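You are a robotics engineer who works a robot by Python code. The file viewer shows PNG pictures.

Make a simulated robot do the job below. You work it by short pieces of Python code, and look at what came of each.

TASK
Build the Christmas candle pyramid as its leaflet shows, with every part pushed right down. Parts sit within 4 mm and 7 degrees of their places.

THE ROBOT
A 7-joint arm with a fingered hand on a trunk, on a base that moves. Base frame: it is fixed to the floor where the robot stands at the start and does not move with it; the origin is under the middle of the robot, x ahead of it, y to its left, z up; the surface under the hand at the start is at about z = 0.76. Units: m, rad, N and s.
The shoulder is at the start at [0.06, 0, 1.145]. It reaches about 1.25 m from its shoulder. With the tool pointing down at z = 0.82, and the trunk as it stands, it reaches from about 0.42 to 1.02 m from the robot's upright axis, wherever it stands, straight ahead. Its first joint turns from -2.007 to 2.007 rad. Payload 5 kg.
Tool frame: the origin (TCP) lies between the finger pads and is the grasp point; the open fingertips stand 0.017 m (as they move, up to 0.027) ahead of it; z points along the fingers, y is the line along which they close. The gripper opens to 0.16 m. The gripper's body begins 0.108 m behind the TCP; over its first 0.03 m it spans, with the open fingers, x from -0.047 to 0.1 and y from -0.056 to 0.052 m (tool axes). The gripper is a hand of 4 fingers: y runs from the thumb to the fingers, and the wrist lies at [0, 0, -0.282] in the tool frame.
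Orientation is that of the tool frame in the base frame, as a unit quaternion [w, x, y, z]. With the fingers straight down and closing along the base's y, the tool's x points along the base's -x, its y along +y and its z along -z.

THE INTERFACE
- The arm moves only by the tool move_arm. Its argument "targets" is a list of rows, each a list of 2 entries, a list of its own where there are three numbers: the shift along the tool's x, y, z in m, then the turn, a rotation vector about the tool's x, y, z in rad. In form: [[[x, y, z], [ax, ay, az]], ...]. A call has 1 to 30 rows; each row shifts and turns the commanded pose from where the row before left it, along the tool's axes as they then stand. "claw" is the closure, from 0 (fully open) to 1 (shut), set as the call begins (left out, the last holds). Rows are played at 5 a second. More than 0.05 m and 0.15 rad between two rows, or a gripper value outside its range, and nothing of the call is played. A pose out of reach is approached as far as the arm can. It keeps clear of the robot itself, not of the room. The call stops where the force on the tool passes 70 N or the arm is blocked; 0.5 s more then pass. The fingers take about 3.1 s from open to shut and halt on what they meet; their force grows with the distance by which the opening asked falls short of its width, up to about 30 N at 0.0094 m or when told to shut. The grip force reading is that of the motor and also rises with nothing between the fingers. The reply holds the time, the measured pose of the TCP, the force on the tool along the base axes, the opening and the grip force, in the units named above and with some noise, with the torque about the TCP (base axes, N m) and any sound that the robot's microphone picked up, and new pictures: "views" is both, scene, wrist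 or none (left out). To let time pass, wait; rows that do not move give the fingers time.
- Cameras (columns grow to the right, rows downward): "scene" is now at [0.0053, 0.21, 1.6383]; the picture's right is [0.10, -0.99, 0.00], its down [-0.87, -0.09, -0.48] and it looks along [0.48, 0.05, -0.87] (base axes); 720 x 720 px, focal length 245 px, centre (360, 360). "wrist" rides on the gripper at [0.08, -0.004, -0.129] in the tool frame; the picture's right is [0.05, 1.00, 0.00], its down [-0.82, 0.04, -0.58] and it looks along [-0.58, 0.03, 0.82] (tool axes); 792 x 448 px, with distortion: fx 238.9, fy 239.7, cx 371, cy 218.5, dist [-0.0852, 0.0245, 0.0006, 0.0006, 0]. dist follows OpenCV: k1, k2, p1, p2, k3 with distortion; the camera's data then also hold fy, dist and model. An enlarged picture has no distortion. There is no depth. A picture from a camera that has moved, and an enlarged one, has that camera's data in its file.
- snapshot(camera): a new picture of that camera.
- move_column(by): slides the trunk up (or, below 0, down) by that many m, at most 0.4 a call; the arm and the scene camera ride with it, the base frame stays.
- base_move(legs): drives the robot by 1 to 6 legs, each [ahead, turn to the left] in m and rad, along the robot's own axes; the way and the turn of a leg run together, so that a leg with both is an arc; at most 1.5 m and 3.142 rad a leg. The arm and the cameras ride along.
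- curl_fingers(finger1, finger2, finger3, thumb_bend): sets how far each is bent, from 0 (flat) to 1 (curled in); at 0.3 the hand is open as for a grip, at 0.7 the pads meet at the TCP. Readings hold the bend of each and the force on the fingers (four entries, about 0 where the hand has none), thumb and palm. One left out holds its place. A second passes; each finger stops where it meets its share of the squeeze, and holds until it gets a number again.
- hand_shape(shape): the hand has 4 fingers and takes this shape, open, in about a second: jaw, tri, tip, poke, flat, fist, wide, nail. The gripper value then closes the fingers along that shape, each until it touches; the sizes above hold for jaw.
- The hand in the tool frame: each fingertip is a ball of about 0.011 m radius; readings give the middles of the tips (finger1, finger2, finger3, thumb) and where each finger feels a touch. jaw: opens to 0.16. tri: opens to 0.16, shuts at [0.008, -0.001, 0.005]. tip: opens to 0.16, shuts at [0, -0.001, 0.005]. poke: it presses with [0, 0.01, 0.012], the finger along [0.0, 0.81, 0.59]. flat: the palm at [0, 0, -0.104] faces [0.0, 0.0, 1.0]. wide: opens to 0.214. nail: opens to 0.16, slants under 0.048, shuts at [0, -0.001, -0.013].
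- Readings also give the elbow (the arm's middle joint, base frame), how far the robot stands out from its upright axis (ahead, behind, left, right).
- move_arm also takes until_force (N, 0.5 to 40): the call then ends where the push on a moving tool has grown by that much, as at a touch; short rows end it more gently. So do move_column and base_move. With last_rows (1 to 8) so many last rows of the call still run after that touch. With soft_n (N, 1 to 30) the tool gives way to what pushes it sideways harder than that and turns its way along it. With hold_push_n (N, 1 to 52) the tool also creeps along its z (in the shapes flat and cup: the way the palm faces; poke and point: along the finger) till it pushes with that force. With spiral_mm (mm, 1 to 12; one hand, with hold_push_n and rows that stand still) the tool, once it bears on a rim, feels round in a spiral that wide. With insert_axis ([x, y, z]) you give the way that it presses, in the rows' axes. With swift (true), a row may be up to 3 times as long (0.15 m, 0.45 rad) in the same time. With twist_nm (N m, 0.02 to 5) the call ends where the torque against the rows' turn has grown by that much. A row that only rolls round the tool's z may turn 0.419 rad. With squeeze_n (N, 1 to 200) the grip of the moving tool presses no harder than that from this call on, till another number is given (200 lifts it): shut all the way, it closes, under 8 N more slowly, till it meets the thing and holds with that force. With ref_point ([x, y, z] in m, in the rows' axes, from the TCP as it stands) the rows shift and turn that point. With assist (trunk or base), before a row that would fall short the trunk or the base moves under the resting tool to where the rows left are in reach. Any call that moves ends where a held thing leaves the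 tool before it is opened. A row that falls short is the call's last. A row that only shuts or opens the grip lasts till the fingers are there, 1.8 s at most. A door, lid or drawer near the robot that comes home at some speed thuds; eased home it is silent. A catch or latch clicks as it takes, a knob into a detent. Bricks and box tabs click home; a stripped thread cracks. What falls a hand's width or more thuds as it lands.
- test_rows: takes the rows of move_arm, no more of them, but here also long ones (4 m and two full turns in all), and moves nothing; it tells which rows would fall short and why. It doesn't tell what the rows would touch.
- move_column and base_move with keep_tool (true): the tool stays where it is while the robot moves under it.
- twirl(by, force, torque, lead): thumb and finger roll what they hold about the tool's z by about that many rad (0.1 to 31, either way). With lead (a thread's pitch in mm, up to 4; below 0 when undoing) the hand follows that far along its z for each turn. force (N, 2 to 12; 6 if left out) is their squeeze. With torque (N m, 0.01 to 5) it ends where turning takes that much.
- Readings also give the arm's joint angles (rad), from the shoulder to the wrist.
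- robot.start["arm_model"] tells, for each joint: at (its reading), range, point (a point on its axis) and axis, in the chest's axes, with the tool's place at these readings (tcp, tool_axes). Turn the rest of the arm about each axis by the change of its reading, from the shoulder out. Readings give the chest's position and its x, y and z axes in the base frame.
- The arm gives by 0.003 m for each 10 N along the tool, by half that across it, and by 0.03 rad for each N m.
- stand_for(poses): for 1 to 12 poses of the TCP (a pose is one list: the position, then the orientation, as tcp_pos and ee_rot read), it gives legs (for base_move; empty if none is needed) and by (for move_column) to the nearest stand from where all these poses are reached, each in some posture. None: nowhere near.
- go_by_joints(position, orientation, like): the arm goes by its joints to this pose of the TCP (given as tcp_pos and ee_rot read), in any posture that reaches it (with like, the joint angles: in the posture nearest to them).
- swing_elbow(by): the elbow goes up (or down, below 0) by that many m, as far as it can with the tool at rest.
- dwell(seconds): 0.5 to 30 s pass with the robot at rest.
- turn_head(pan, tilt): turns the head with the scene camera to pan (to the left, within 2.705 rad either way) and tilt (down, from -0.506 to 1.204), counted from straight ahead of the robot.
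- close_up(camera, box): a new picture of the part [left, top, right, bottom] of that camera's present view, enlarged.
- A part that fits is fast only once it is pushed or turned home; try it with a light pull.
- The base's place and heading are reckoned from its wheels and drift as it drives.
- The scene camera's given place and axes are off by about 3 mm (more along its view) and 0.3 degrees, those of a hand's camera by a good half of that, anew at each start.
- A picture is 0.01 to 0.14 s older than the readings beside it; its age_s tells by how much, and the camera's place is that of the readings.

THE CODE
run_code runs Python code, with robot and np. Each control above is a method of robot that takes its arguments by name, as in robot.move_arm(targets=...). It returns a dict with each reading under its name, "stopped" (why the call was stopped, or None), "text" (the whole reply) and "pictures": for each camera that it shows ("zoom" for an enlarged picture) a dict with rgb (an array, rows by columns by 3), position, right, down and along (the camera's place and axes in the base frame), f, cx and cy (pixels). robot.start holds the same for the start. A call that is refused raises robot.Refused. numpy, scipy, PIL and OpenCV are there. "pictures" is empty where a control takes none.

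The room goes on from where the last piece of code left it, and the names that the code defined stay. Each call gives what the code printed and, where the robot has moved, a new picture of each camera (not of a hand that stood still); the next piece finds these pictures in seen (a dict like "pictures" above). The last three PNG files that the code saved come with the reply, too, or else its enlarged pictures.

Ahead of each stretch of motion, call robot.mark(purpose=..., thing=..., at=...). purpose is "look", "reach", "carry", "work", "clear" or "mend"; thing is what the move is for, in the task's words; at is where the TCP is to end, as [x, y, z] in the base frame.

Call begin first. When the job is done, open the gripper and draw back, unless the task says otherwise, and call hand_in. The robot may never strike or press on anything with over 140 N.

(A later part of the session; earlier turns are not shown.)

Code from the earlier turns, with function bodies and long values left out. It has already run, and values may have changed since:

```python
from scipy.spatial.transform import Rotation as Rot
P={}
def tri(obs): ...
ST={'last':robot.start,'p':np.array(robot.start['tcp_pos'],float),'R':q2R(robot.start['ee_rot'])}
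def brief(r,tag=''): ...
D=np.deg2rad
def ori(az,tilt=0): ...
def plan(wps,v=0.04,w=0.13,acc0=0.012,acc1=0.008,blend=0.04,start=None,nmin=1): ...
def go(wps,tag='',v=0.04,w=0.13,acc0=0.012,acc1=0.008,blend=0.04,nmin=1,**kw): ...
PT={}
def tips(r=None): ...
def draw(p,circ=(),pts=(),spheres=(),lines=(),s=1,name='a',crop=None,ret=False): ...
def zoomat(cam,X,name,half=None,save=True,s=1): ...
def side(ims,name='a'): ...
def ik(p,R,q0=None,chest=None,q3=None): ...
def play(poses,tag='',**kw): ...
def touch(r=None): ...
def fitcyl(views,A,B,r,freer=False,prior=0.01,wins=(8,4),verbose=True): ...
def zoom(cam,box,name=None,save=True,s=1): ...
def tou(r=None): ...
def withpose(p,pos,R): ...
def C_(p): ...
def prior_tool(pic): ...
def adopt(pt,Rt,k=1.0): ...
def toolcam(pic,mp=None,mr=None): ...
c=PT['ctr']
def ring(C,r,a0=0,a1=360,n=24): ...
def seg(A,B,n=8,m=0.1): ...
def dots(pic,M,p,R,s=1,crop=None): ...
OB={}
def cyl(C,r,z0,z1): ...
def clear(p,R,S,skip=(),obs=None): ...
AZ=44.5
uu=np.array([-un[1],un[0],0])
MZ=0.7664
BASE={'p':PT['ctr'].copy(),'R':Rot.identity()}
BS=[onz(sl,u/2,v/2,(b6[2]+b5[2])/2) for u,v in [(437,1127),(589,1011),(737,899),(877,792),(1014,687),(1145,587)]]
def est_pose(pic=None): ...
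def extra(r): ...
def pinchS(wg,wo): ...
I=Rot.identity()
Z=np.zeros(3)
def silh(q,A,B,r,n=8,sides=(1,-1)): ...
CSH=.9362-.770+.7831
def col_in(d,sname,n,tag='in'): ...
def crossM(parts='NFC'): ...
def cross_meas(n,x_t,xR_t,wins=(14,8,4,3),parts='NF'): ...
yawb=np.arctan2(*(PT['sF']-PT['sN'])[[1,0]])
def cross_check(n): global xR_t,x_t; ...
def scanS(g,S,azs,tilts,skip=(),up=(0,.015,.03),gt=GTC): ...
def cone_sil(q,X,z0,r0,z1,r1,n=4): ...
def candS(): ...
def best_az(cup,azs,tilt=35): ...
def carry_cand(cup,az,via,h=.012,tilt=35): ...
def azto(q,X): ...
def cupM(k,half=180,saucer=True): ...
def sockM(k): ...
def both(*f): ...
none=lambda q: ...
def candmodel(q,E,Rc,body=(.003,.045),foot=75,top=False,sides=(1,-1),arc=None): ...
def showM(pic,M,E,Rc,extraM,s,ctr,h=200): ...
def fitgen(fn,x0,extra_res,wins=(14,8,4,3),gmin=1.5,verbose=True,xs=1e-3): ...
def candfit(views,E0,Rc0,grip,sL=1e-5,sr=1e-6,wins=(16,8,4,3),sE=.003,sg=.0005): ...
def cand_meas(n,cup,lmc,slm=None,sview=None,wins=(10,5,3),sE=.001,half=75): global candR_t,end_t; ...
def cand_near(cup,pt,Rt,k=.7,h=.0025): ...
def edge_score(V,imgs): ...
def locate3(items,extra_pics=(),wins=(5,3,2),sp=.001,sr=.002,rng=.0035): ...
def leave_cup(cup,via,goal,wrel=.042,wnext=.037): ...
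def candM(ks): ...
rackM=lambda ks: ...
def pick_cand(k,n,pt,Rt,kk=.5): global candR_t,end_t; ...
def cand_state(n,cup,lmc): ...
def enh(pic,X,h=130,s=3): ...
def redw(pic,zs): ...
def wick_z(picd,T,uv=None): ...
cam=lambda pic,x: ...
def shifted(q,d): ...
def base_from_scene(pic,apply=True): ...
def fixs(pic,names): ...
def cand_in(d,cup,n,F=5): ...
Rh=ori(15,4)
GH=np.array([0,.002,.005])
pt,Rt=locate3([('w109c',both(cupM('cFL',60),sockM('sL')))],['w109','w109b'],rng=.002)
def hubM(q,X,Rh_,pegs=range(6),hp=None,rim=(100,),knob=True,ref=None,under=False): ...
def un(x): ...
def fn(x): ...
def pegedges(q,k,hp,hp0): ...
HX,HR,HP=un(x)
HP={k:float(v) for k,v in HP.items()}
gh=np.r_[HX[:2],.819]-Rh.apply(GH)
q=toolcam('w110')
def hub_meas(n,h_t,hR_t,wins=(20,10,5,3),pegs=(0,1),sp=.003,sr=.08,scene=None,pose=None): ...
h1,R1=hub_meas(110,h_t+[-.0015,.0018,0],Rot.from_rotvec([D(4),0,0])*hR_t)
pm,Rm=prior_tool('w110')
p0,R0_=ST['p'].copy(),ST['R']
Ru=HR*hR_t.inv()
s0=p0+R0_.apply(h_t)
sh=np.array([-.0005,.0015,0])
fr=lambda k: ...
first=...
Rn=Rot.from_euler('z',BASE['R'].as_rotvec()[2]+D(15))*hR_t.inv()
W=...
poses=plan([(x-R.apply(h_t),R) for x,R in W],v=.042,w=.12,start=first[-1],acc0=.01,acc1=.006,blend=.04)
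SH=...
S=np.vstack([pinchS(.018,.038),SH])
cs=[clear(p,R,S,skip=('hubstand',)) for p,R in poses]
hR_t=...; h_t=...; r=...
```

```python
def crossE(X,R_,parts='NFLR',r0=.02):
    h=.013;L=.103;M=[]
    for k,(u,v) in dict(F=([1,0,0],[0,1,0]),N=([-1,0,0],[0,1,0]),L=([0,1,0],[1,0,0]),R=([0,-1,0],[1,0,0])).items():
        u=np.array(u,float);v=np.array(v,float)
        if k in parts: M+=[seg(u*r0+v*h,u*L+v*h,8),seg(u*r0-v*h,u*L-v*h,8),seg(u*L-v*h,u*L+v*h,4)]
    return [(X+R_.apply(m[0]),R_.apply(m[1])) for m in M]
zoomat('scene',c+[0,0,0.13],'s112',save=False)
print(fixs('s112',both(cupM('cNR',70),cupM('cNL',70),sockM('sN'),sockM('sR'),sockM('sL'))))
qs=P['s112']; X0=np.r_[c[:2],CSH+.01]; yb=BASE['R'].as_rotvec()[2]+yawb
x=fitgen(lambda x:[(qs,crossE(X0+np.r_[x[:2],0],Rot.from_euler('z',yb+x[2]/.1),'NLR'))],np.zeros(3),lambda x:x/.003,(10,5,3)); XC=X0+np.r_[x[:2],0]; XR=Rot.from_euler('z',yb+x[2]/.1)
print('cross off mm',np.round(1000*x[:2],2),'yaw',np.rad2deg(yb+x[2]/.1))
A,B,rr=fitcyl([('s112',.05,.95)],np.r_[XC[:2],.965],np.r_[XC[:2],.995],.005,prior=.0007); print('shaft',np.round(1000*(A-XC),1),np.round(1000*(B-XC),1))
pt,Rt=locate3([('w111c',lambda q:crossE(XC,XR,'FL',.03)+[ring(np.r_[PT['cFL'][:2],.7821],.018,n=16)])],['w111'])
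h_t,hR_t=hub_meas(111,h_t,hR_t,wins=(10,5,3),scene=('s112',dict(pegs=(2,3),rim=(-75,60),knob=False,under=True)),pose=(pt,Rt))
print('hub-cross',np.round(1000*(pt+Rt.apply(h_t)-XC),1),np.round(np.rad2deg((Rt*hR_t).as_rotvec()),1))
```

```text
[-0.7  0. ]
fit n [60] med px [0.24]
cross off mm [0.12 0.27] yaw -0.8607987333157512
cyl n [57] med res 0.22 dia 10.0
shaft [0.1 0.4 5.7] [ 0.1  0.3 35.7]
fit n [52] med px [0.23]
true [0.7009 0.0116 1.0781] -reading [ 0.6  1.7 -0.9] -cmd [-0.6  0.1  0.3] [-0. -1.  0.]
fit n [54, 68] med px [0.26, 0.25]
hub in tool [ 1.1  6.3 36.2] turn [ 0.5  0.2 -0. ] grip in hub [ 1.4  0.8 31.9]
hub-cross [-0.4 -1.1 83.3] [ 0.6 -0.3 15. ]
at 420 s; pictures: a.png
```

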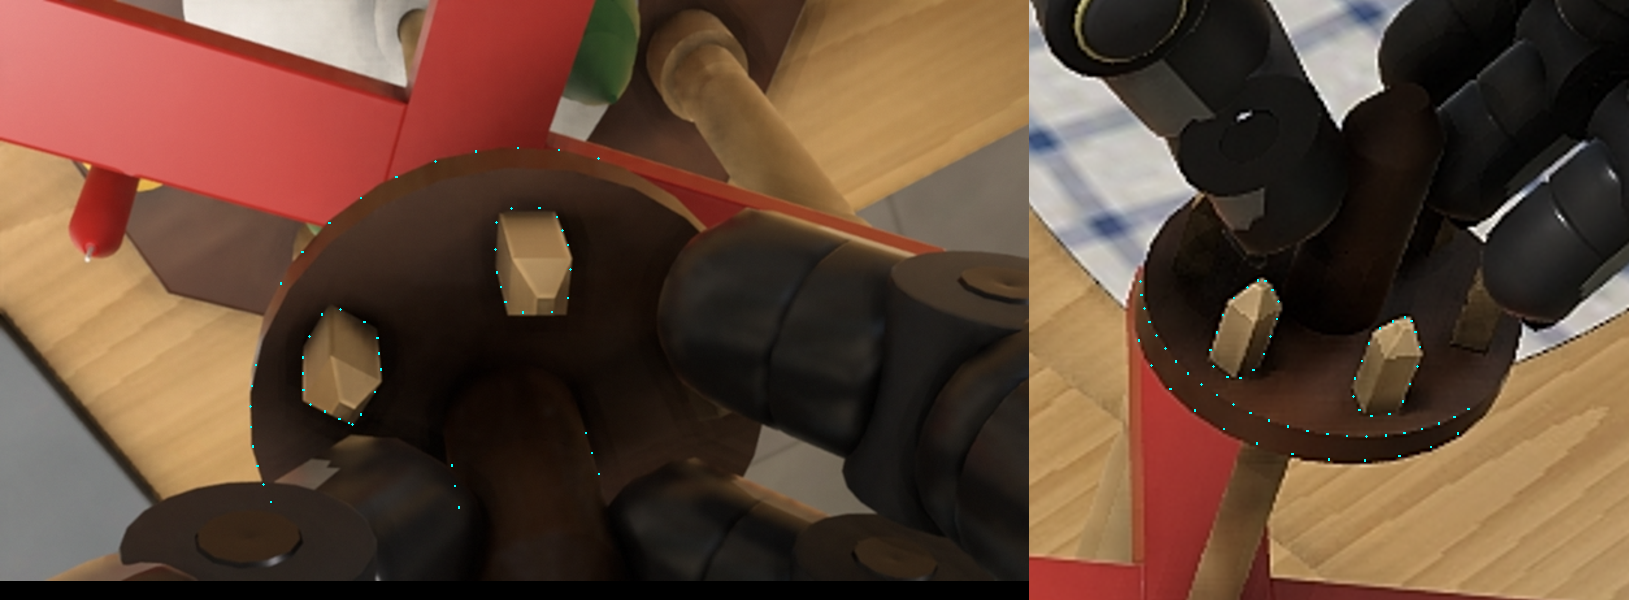

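```python
adopt(pt,Rt,.5); Rn=Rot.from_euler('z',yb+D(15))*hR_t.inv(); SHX=XC[:2]+[.0001,.0003]
zs=[1.040,1.036,1.031,1.026,1.0215,1.018,1.0155,1.013,1.0105,1.008,1.005,1.002,.999,.996,.993,.990,.987,.984,.981,.978]
robot.mark(purpose='carry',thing='hub',at=(np.r_[SHX,.995]-Rn.apply(h_t)).tolist())
r=play([(np.r_[SHX,z]-Rn.apply(h_t),Rn) for z in zs],'onto shaft',until_force=3.5); print(touch(),extra(r))
def hub_check(n):
    global h_t,hR_t
    zoom('wrist',[200,0,560,204],'w%sc'%n,save=False); zoomat('scene',c+[0,0,0.13],'s%s'%n,save=False); fixs('s%s'%n,both(cupM('cNR',70),cupM('cNL',70),sockM('sN'),sockM('sR'),sockM('sL')))
    pt,Rt=locate3([('w%sc'%n,lambda q:crossE(XC,XR,'FL',.045)+[ring(np.r_[PT['cFL'][:2],.7821],.018,n=16)])])
    h_t,hR_t=hub_meas(n,h_t,hR_t,wins=(14,8,5,3),scene=('s%s'%n,dict(pegs=(2,3),rim=(-75,60),knob=False,under=True)),pose=(pt,Rt))
    print('hub',pt+Rt.apply(h_t),'hub-cross',np.round(1000*(pt+Rt.apply(h_t)-XC),1),np.round(np.rad2deg((Rt*hR_t).as_rotvec()),1)); return pt,Rt
pt,Rt=hub_check(113)
```

```text
onto shaft t 423.9 tcp [0.7016 0.0121 1.0272] err_mm [-0.1 -1.3  0. ] rot_mrad [ 0. -4.  1.] F [0.5, -0.1, 1.1] Tq [0.04, -0.01, -0.01] w 0.0348 gf 13.3 ff [0.1, 12.9, 0.0, 0.1, 12.8, 0.0] stop stopped in row 17: the force on the tool changed by as much as was asked; the commanded pose now lies on the row's line, as far along as the tool got
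 [-, [0.0002, 0.0184, 0.0051], -, [0.0005, 0.0006, 0.0042]] []
fit n [56] med px [0.25]
true [0.7029 0.0145 1.0276] -reading [1.3 2.4 0.4] -cmd [1.3 1.1 0.4] [ 0. -4.  0.]
fit n [52, 68] med px [0.29, 0.24]
hub in tool [ 1.1  6.6 36.3] turn [0.2 0.3 0. ] grip in hub [ 2.   0.4 31.7]
hub [0.7036 0.0041 0.9921] hub-cross [ 1.6  1.1 32.8] [ 0.2 -0.5 14.2]
at 424 s; pictures: scene, wrist, a.png
```

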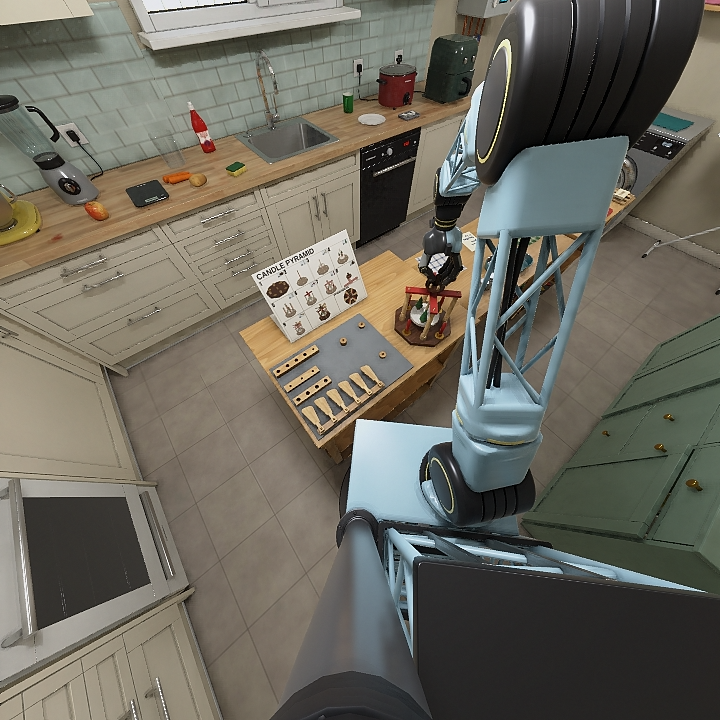

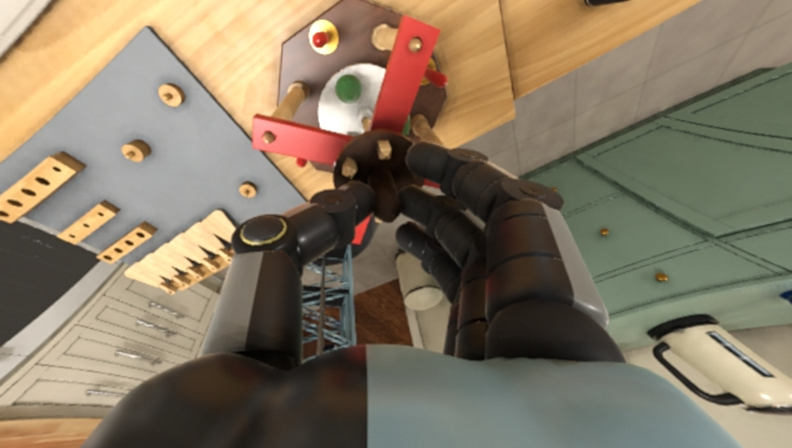

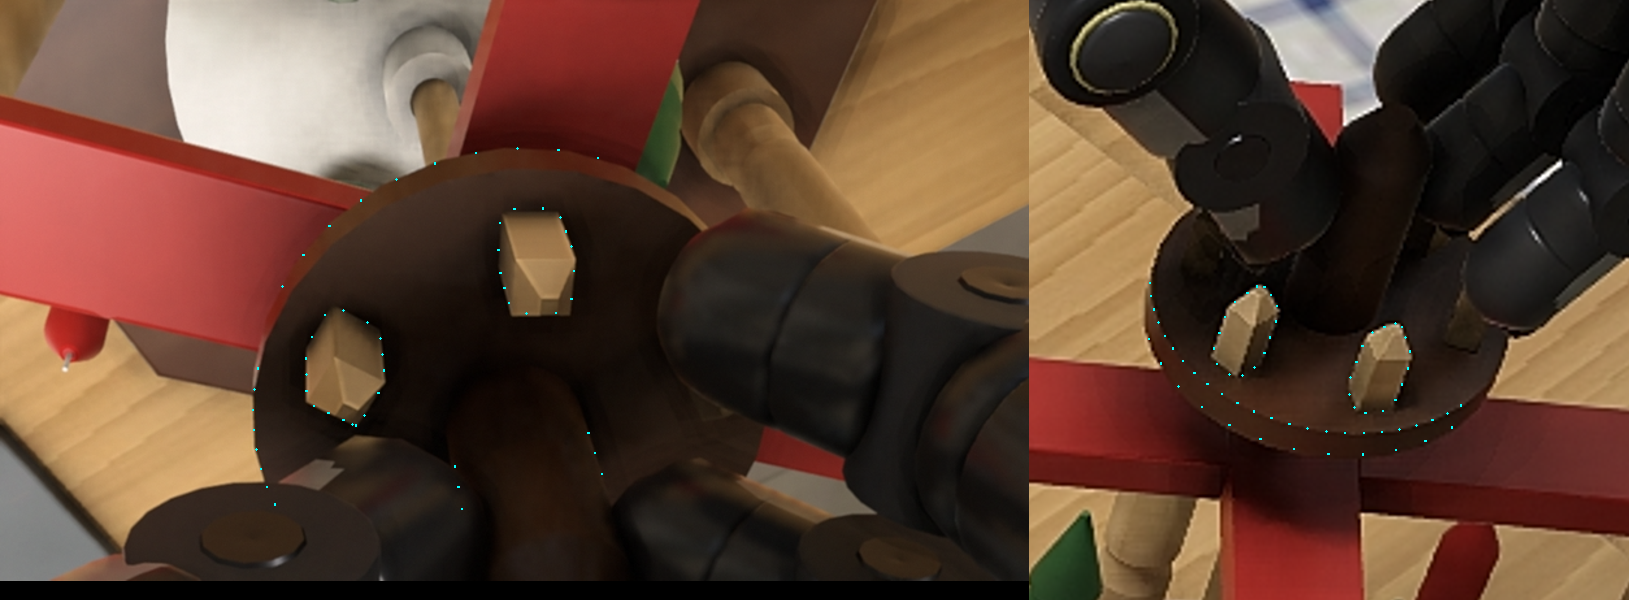

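```python
robot.mark(purpose='work',thing='hub',at=(ST['p']+[-.0013,-.0008,-.001]).tolist())
p0=ST['p'].copy(); m=np.array([-.0013,-.0008,0])
r=play([(p0+m*.7,ST['R']),(p0+m+[0,0,-.001],ST['R'])]+[(p0+m+[0,0,-z],ST['R']) for z in(.0022,.0034,.0046)],'press',until_force=6); print(np.round(1000*(ST['p']-p0),1),touch(),extra(r))
pt,Rt=hub_check(114)
zoomat('scene',(BS[2]+BS[3])/2+[.03,.03,0],'s114b',half=60,s=1.5)
```

```text
press t 425.3 tcp [0.7004 0.0117 1.0274] err_mm [-0.3 -1.1  0.4] rot_mrad [ 0. -4.  1.] F [-0.4, 0.2, 0.8] Tq [0.03, -0.02, 0.01] w 0.0348 gf 13.1 ff [0.0, 13.0, 0.0, 0.0, 13.1, 0.1] stop stopped in row 5: the force on the tool changed by as much as was asked; the commanded pose now lies on the row's line, as far along as the tool got
[-1.  -0.6 -0.2]  [-, [0.0003, 0.0176, 0.0052], -, [0.0004, 0.0006, 0.0037]] []
fit n [56] med px [0.24]
true [0.7009 0.0139 1.0272] -reading [ 0.5  2.2 -0.2] -cmd [0.2 1.1 0.2] [-2. -5.  0.]
fit n [55, 68] med px [0.3, 0.24]
hub in tool [ 1.   6.7 36.2] turn [ 0.1 -0.1 -0.1] grip in hub [ 1.9  0.9 31.7]
hub [0.7017 0.0033 0.992 ] hub-cross [-0.4  0.3 32.7] [ 0.1 -0.4 14.3]
at 425 s; pictures: scene, wrist, a.png, s114b.png
```

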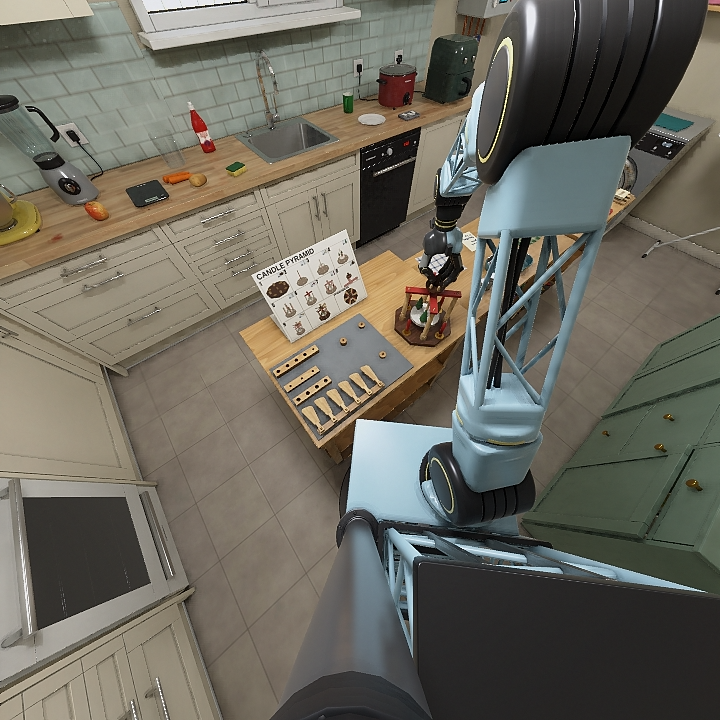

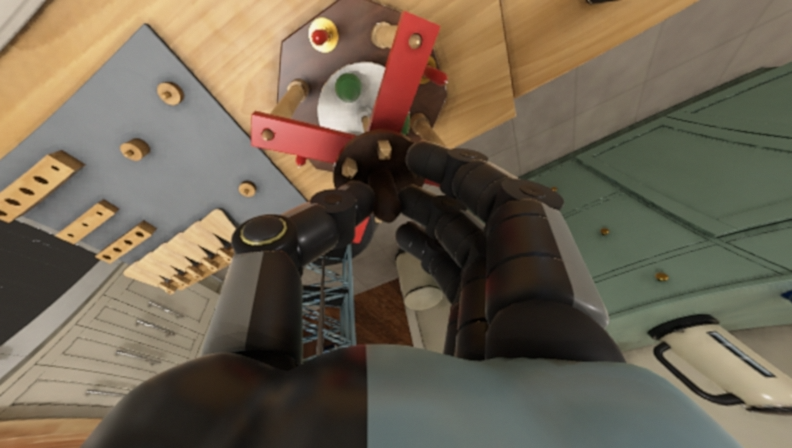

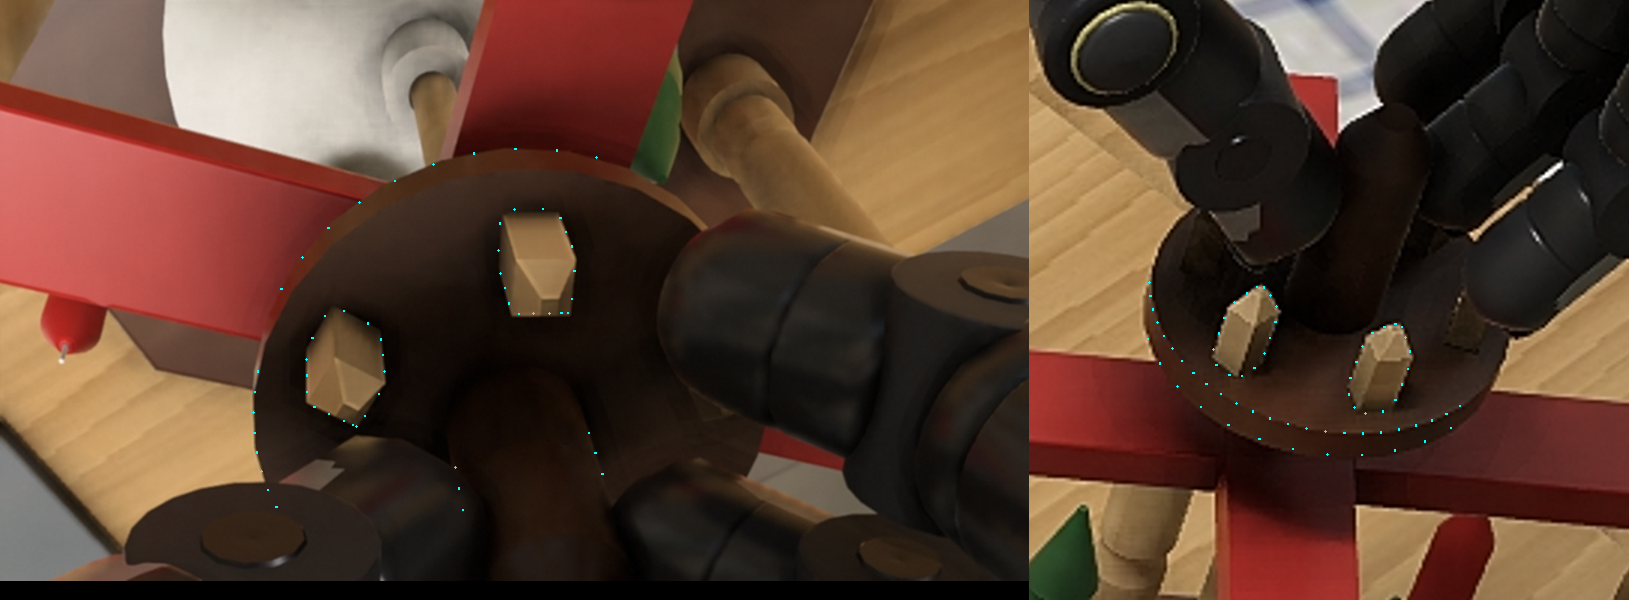

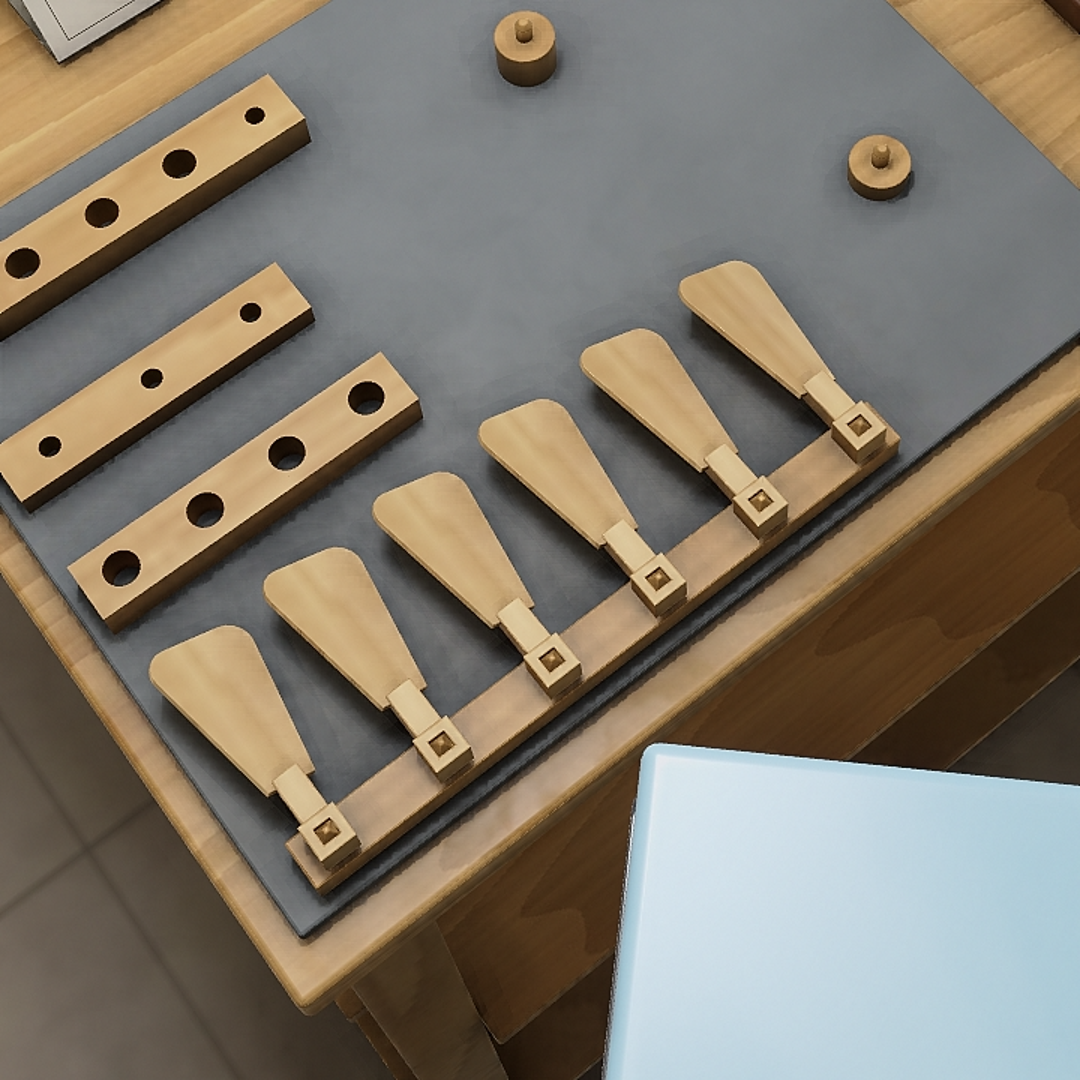

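```python
print(np.round(BS,4),AZ,un if not callable(un) else '',uu)
UN=np.array([np.cos(D(44.5)),np.sin(D(44.5)),0]); UU=np.array([-UN[1],UN[0],0])
zoomat('scene',BS[5]+UN*.04,'s115a',half=18,s=1.5)
for pic in('w85bl','w85bl2'): P[pic]=withpose(P[pic],P['w85']['position'],Rot.from_matrix(np.array([P['w85']['right'],P['w85']['down'],P['w85']['along']]).T))
draw('w85bl',s=1.6,name='b'); draw('w103bl2',s=1.6,name='c')
```

```text
[[0.1926 0.3583 0.7989]
 [0.2297 0.3206 0.7989]
 [0.2669 0.2825 0.7989]
 [0.3038 0.2451 0.7989]
 [0.3413 0.2072 0.7989]
 [0.3783 0.1696 0.7989]] 44.5  [-0.7009  0.7133  0.    ]
at 425 s; pictures: s115a.png, b.png, c.png
```

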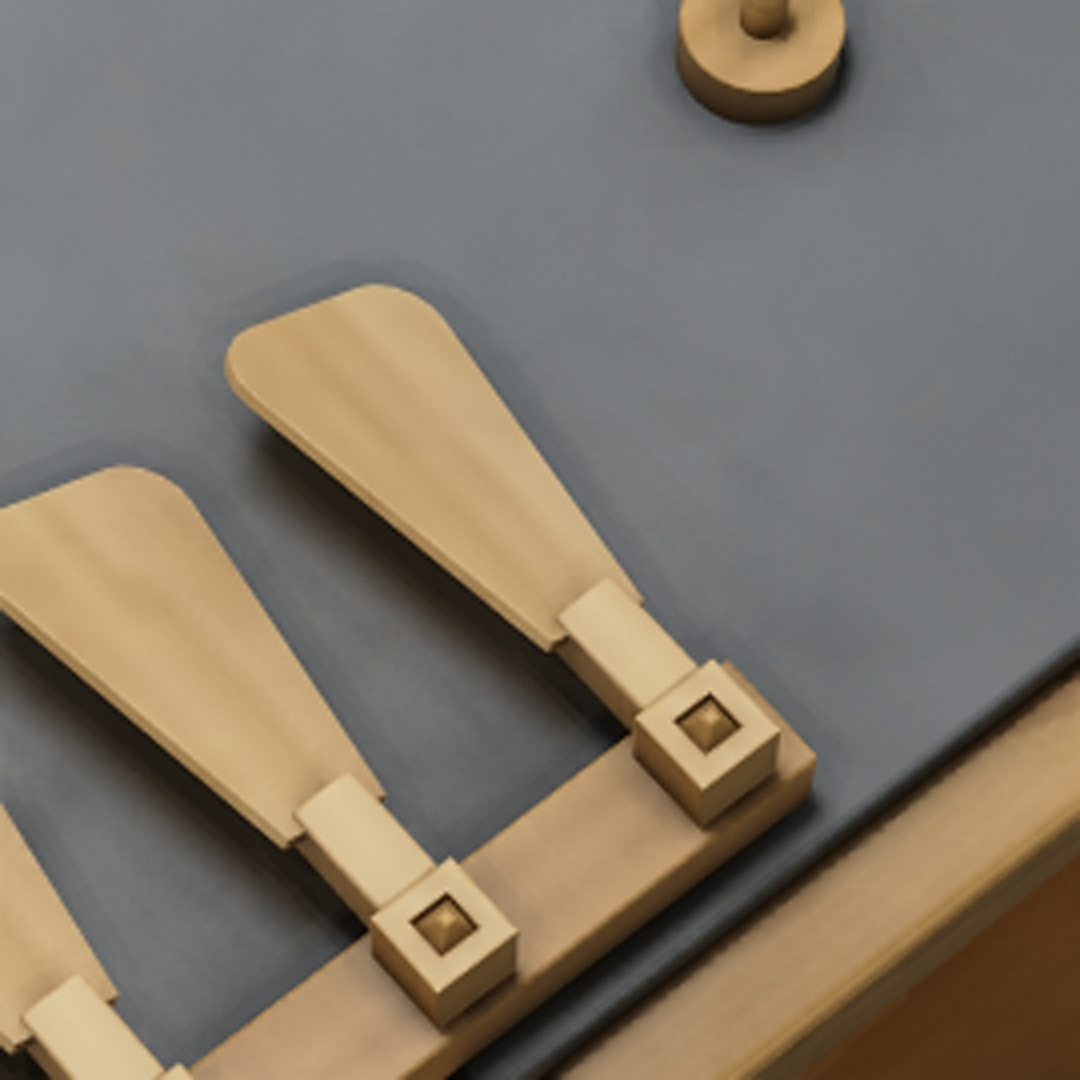

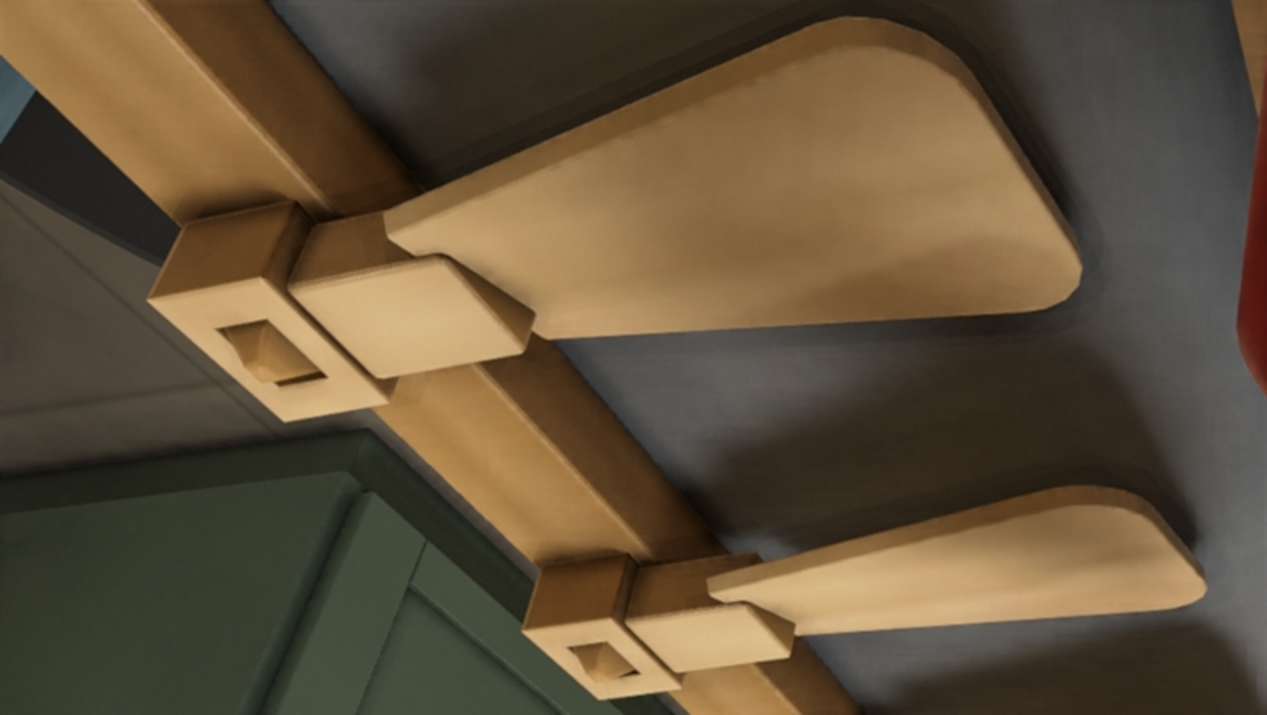

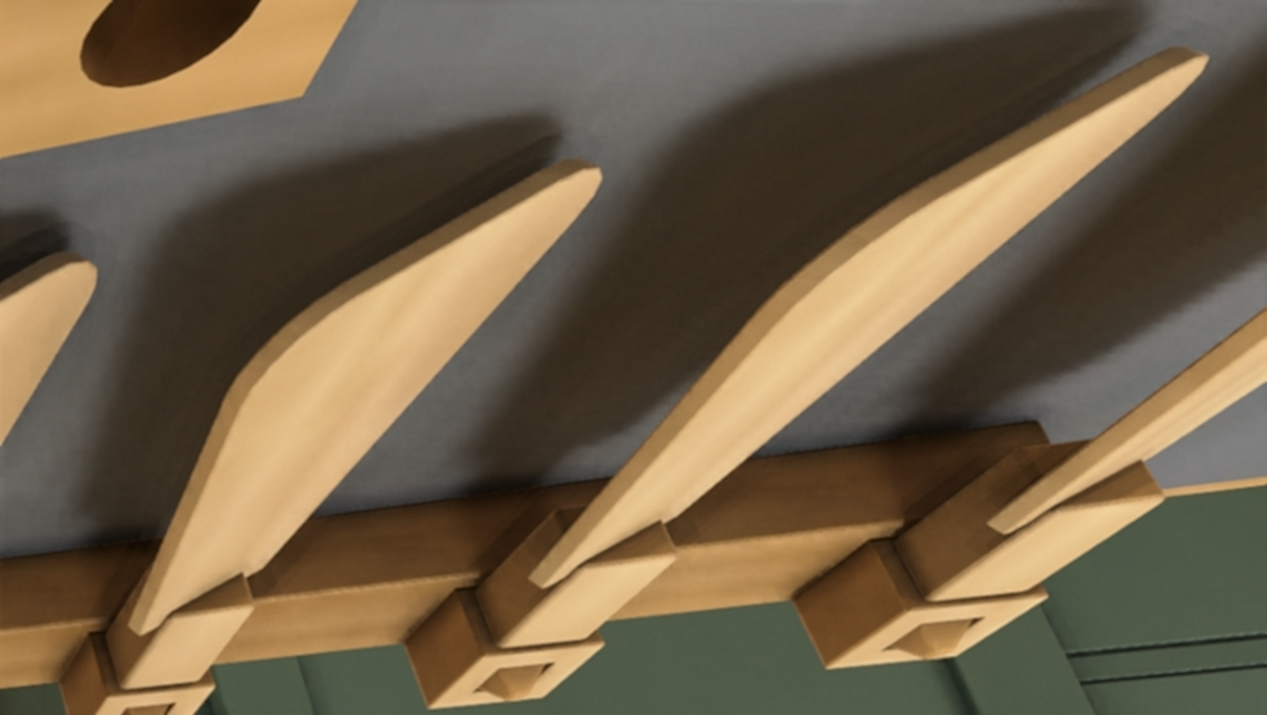

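```python
RB=Rot.from_euler('z',D(44.5)); qs=shifted(C_('s115a'),(-.6,1.0)); qw=P['w103bl2']
for nm,a,b in(('top ++',(634,715),(925,602)),('top +-',(713,659),(1046,596)),('top -+',(703,790),(827,668)),('bot -+',(707,828),(793,602)),('neck end -',(608,577),(1165,493)),('neck end +',(558,616),(1052,508)),('paddle root +',(552,645),(1003,533))):
    X,e=tri([(qs,a[0]/1.5,a[1]/1.5),(qw,b[0]/1.6,b[1]/1.6)]); print(nm,np.round(1000*RB.inv().apply(X-BS[5]),1),e)
BP=dict(a=.008,hs=.016,hh=.0038,xn=.030,wn=.006,dn=.001,hn=.014,zp=-.008,ph=.45,tp=.003,x0=.027,w0=.010,x1=.108,w1=.021)
def boxE(lo,hi,cam,lo0,hi0,skip=(),n=4):
    """visible edges of an axis-parallel box; skip: faces (axis,side) that are covered"""
    M=[];B=np.array([lo,hi]);B0=np.array([lo0,hi0]); vis=lambda ax,s_:(cam[ax]-B0[s_,ax])*(1 if s_ else -1)>0 and (ax,s_) not in skip
    for ax in range(3):
        i,j=[k for k in range(3) if k!=ax]
        for si in(0,1):
            for sj in(0,1):
                if vis(i,si) or vis(j,sj):
                    A=np.zeros(3);A[i]=B[si,i];A[j]=B[sj,j];E_=A.copy();A[ax]=lo[ax];E_[ax]=hi[ax]; M.append(((ax,si,sj),seg(A,E_,n,.15)))
    return M
def paddle(bp,top=1):
    Rp=Rot.from_euler('x',bp['ph']); f=lambda x,w:Rp.apply([x,w,top*bp['tp']/2])+[0,0,bp['zp']]
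    w=lambda x:bp['w0']+(bp['w1']-bp['w0'])*(x-bp['x0'])/(bp['x1']-bp['x0'])
    xa,xb=bp['x0']+.008,bp['x1']-.016
    return {1:seg(f(xa,w(xa)),f(xb,w(xb)),8,0),-1:seg(f(xa,-w(xa)),f(xb,-w(xb)),8,0),0:seg(f(bp['x1'],-.008),f(bp['x1'],.008),4,0)}
def bladeM(q,X,R_,bp=None,ref=None,parts='shnp',nx=None):
    bp=bp or BP; X0,R0_,b0=ref or (X,R_,bp); cam=R0_.inv().apply(q['position']-X0); M=[]
    sb=lambda b:([-b['a'],-b['a'],-b['hs']],[b['a'],b['a'],0]); nb=lambda b:([b['a'],-b['wn'],-b['dn']-b['hn']],[b['xn'],b['wn'],-b['dn']])
    if 's' in parts: M+=[m for k,m in boxE(*sb(bp),cam,*sb(b0)) if not(k[0]==1 and k[1]==1 and k[2]==0) and not(k[0]==2 and k[1]==1 and (k[2]==1)!=(cam[1]>0) and abs(cam[1])>.15*abs(cam[0]))]
    if 't' in parts: M+=[m for k,m in boxE(*sb(bp),cam,*sb(b0)) if k[0]<2 and k[2]==1]
    if 'h' in parts: h=bp['hh']; cs=[(h,h),(-h,h),(-h,-h),(h,-h)]; M+=[seg([*cs[i],0],[*cs[i-1],0],3,.2) for i in range(4)]
    if 'n' in parts: M+=[m for k,m in boxE(*nb(bp),cam,*nb(b0),skip=((0,0),)) if (k[0]==0) or (k[0]==1 and k[1]==1 and k[2]==1)]
    if 'e' in parts: M+=[m for k,m in boxE(*nb(bp),cam,*nb(b0),skip=((0,0),)) if (k[0]==1 and k[1]==1 and k[2]==1)]
    if 'p' in parts:
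        cp=Rot.from_euler('x',b0['ph']).inv().apply(cam-[0,0,b0['zp']]); T_,B_=paddle(bp),paddle(bp,-1)
        M+=[B_[1] if cp[1]>b0['w1'] else T_[1],B_[-1] if cp[1]<-b0['w1'] else T_[-1],B_[0] if cp[0]>b0['x1'] else T_[0]]
    return [(X+R_.apply(m[0]),R_.apply(m[1])) for m in M]
side([dots(qs,bladeM(qs,BS[5],RB)+bladeM(qs,BS[4],RB),Z,I,s=1.2),dots('w85bl',bladeM(P['w85bl'],BS[2],RB)+bladeM(P['w85bl'],BS[3],RB),Z,I,s=1.3)])
```

```text
top ++ [ 9.2  6.4 -2.8] [np.float64(0.4), np.float64(0.4)]
top +- [ 8.1 -8.6 -2.1] [np.float64(0.2), np.float64(0.2)]
top -+ [-7.7  7.2 -1.2] [np.float64(0.1), np.float64(0.1)]
bot -+ [ -9.3   6.5 -14.9] [np.float64(0.2), np.float64(0.2)]
neck end - [30.  -6.1 -5. ] [np.float64(0.0), np.float64(0.0)]
neck end + [29.6  4.7 -5. ] [np.float64(0.4), np.float64(0.4)]
paddle root + [26.3  8.6 -3.8] [np.float64(0.1), np.float64(0.1)]
at 425 s; pictures: a.png
```

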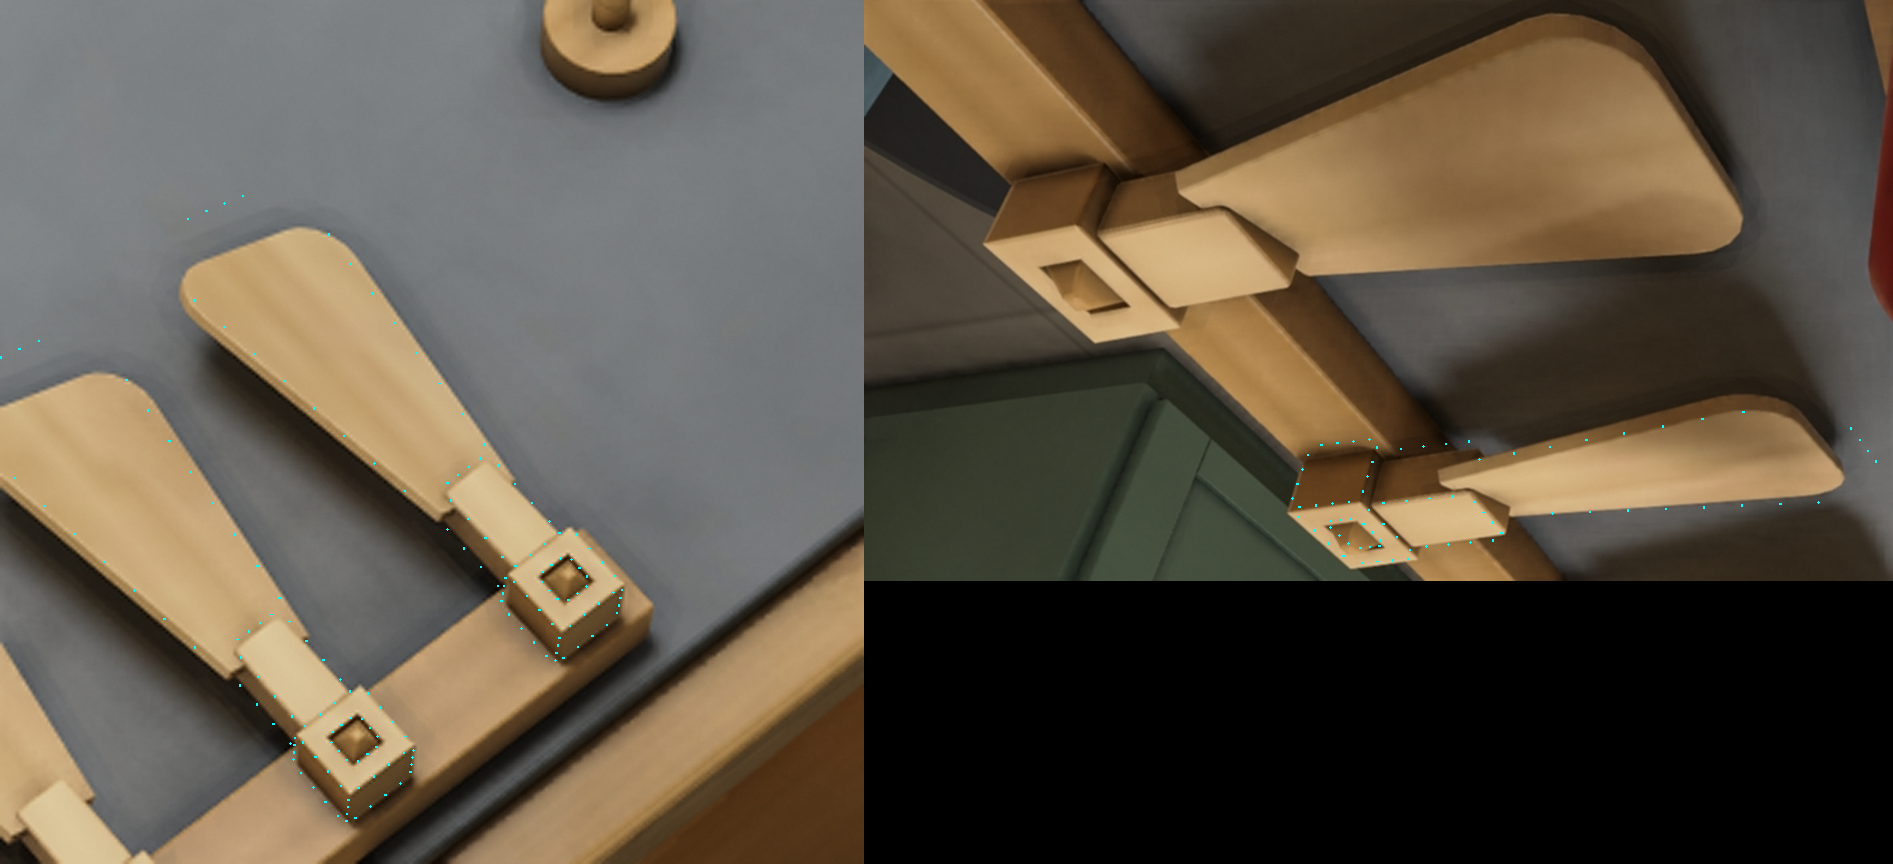

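```python
BP.update(a=.0079,hs=.014,wn=.0055,hn=.012,zp=-.007,x1=.101,w1=.0205,x0=.026,w0=.009)
bk=['a','hs','hh','xn','wn','dn','hn','zp','ph','tp','w0','x1','w1']; bp0=dict(BP); sc={k:(30 if k=='ph' else 1) for k in bk}
zoomat('scene',BS[1]+UN*.04,'s115b',half=22,save=False); qs2=shifted(C_('s115b'),(-.5,.8))
RD0=RB*Rot.from_euler('y',D(3.5)); off0=np.array([0,0,-.0015])
vs=[(qs,(4,5),'shnp'),(qs2,(0,1,2),'shnp'),(P['w85bl'],(1,2),'shnp'),(P['w103bl2'],(4,5),'shnp')]
def unb(x): return off0+x[:3],RD0*Rot.from_rotvec(x[3:6]/.05),dict(bp0,**{k:bp0[k]+x[6+i]*sc[k] for i,k in enumerate(bk)})
def fn(x):
    o,R_,bp=unb(x); V=[]
    for j,(q,ks,parts) in enumerate(vs):
        dv=x[19+3*(j-2):22+3*(j-2)] if j>=2 else 0
        V.append((q,sum([bladeM(q,BS[k]+o+dv,R_,bp,(BS[k]+off0,RD0,bp0),parts) for k in ks],[])))
    return V
x=fitgen(fn,np.zeros(25),lambda x:np.r_[x[:19]/.003,x[19:]/.0007],(24,14,8,4,3),gmin=1.0); BO,RD,BP=unb(x); BP={k:float(v) for k,v in BP.items()}
print(np.round(BO*1000,1),np.round(np.rad2deg((RB.inv()*RD).as_rotvec()),2),{k:round(v*1000,2) for k,v in BP.items()},np.round(x[19:]*1000,1))
V=fn(x); side([dots(V[0][0],V[0][1],Z,I,s=1.2),dots(V[1][0],V[1][1],Z,I,s=1.2)]); side([dots(V[2][0],V[2][1],Z,I,s=1.2),dots(V[3][0],V[3][1],Z,I,s=1.2)],'b')
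```

```text
fit n [166, 238, 151, 139] med px [0.25, 0.46, 0.27, 0.26]
[-0.  -0.2  0.2] [-0.26  3.05  0.05] {'a': 7.98, 'hs': 14.03, 'hh': 3.82, 'xn': 29.74, 'wn': 5.94, 'dn': 1.64, 'hn': 10.91, 'zp': -6.82, 'ph': 482.91, 'tp': 2.41, 'x0': 26.0, 'w0': 10.92, 'x1': 100.02, 'w1': 24.8} [ 0.1 -0.3  0.3  0.7  0.8 -1.3]
at 425 s; pictures: a.png, b.png
```

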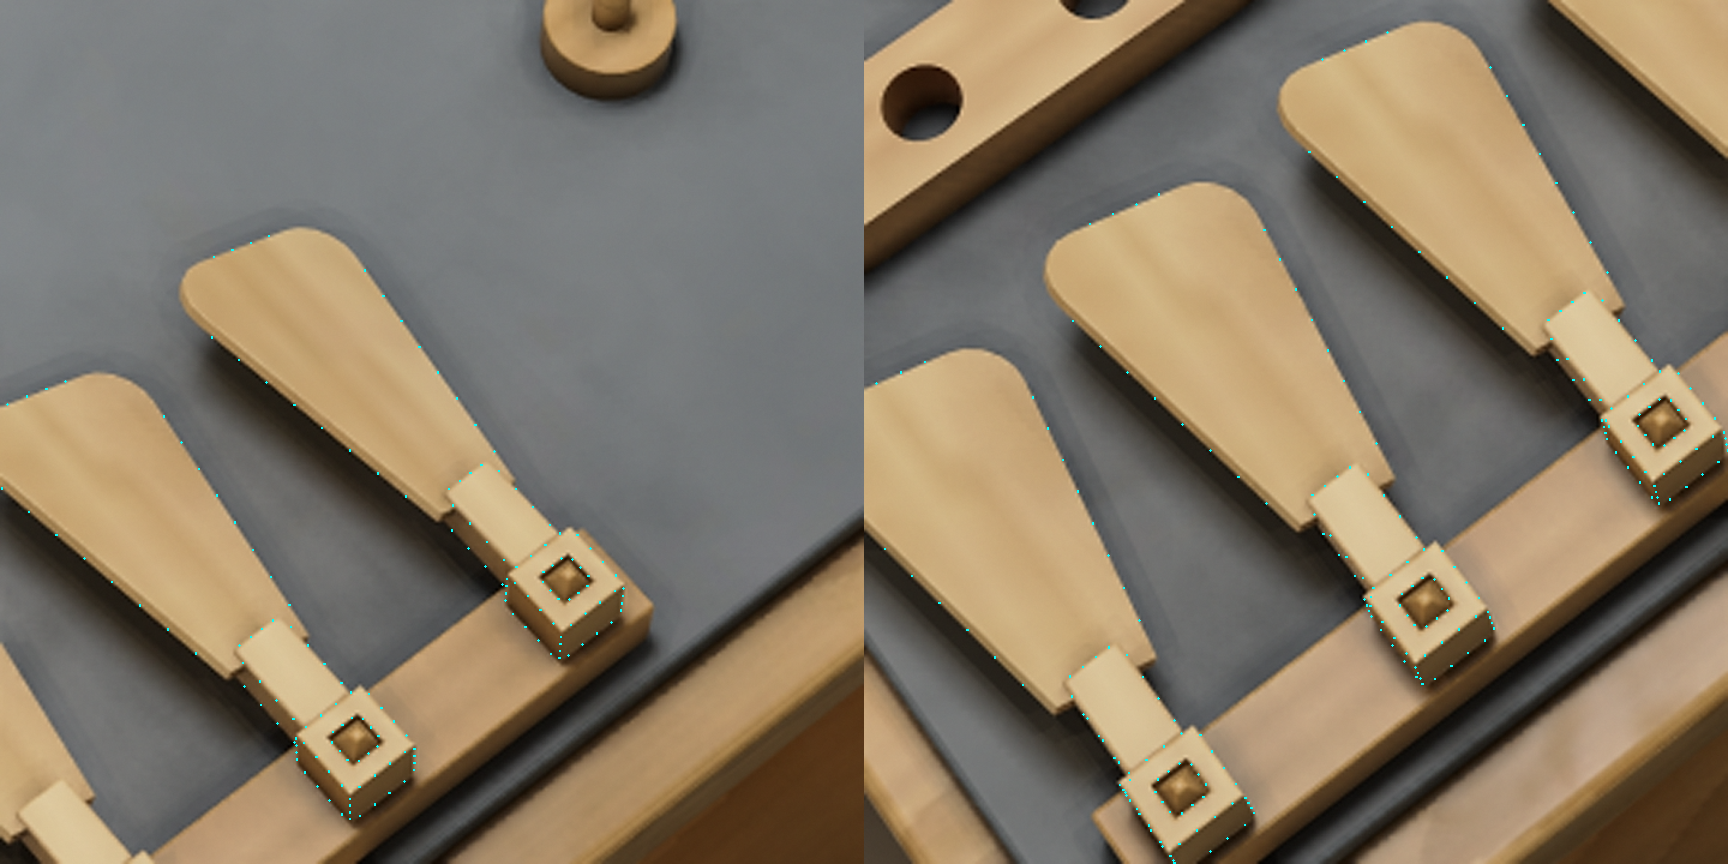

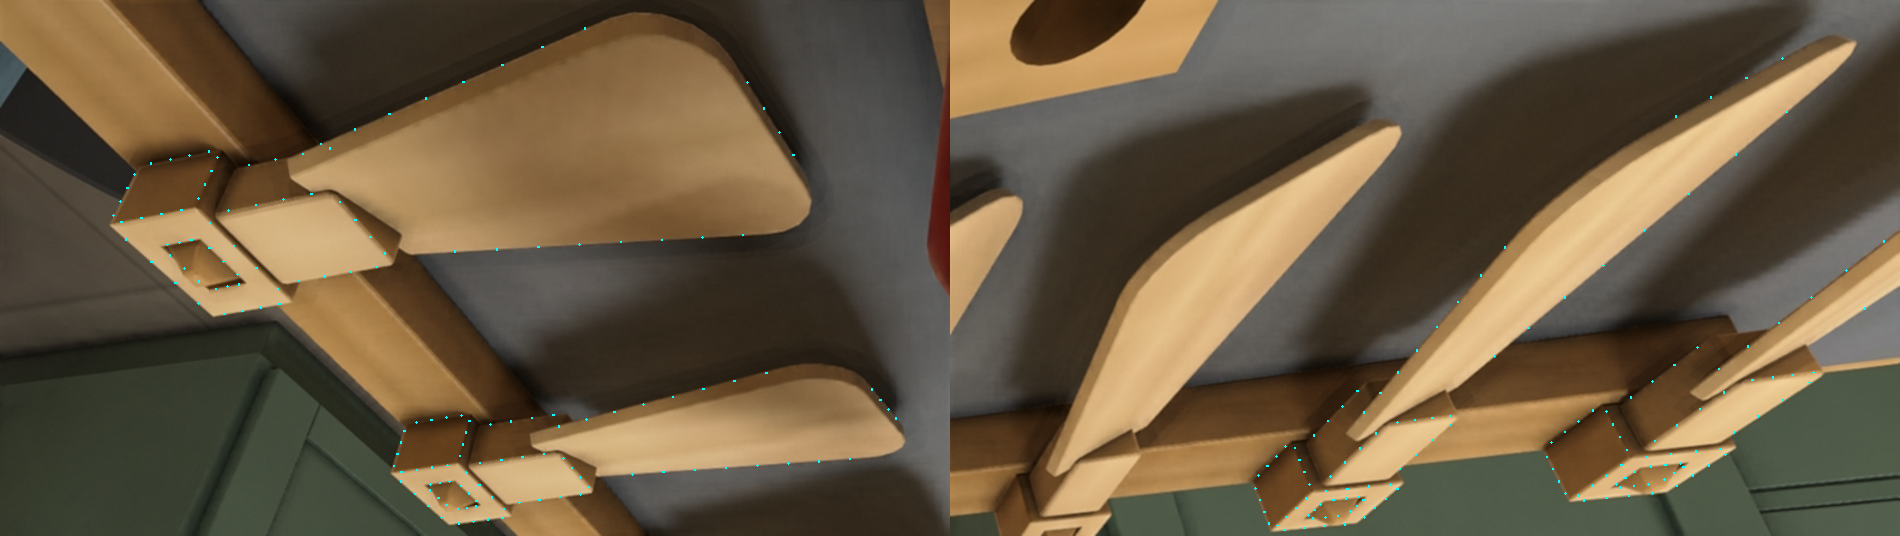

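```python
BSC=[BS[k]+BO for k in range(6)]; zb=BSC[0][2]-.0143
def fn(x):
    L=lambda xx,z:seg(BSC[4]+RB.apply([xx,-.043,0])*[1,1,0]+[0,0,z-BSC[4][2]],BSC[4]+RB.apply([xx,-.014,0])*[1,1,0]+[0,0,z-BSC[4][2]],8,0)
    return [(qs,[L(.009+x[0],zb),L(-.009+x[1],zb)])]
x=fitgen(fn,np.zeros(2),lambda x:x/.004,(24,12,5,3)); print('bar edges',np.round(1000*(x+[.009,-.009]),1))
dots(qs,fn(x)[0][1],Z,I,s=1.5,crop=(BSC[4],300)).save('a.png')
HUBZ=.992; q00=np.array(ST['last']['joint angles'])
for baz in(15,75,135,195,255,315):
    g=np.r_[c[:2],HUBZ+.0085]+.0445*np.array([np.cos(D(baz)),np.sin(D(baz)),0]); out=[]
    for q3 in(-.3,0,.3):
        q0=q00.copy(); az=(baz+180); q0[6]=D((90-az+180)%360-180); q0[4]=0; q,e=ik(g,ori(az,2),q0,q3=q3); out.append(np.round(q[4:],2))
    print(baz,out)
for k in(0,5):
    q0=q00.copy(); q0[0]=-.8; q0[6]=-1.6; g=BSC[k]+UN*.0175; q,e=ik(g,ori(224.5,2),q0,q3=0); print(k,np.round(q,2),np.linalg.norm(g+ori(224.5,2).apply([0,0,-.282])-[.06,0,1.145]))
print(ST['last']['bend'],ST['last']['fingertips'])
```

```text
fit n [16] med px [0.13]
bar edges [ 10.3 -11.2]
15 [array([ 0.22,  0.85, -1.99]), array([ 0.01,  0.83, -1.82]), array([-0.2 ,  0.85, -1.65])]
75 [array([ 0.24,  0.85, -3.02]), array([ 0.04,  0.83, -2.85]), array([-0.16,  0.83, -2.69])]
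135 [array([0.22, 0.84, 2.22]), array([0.04, 0.82, 2.38]), array([-0.15,  0.83,  2.53])]
195 [array([0.16, 0.83, 1.15]), array([-0.01,  0.82,  1.31]), array([-0.19,  0.83,  1.46])]
255 [array([0.14, 0.83, 0.08]), array([-0.05,  0.82,  0.25]), array([-0.24,  0.84,  0.41])]
315 [array([ 0.18,  0.84, -0.97]), array([-0.03,  0.83, -0.8 ]), array([-0.24,  0.85, -0.63])]
0 [-1.21  0.58  0.    2.48 -0.3   0.05 -0.84] 0.39407580454161706
5 [-0.49  0.57  0.    2.53  0.97  0.01 -2.82] 0.3734319609585215
[0.61, 0.62, 0.61, 0.71] [[0.0296, 0.0291, 0.0063], [-0.0005, 0.0259, 0.006], [-0.0307, 0.0296, 0.0059], [-0.0003, -0.0102, 0.0031]]
at 425 s; pictures: a.png
```

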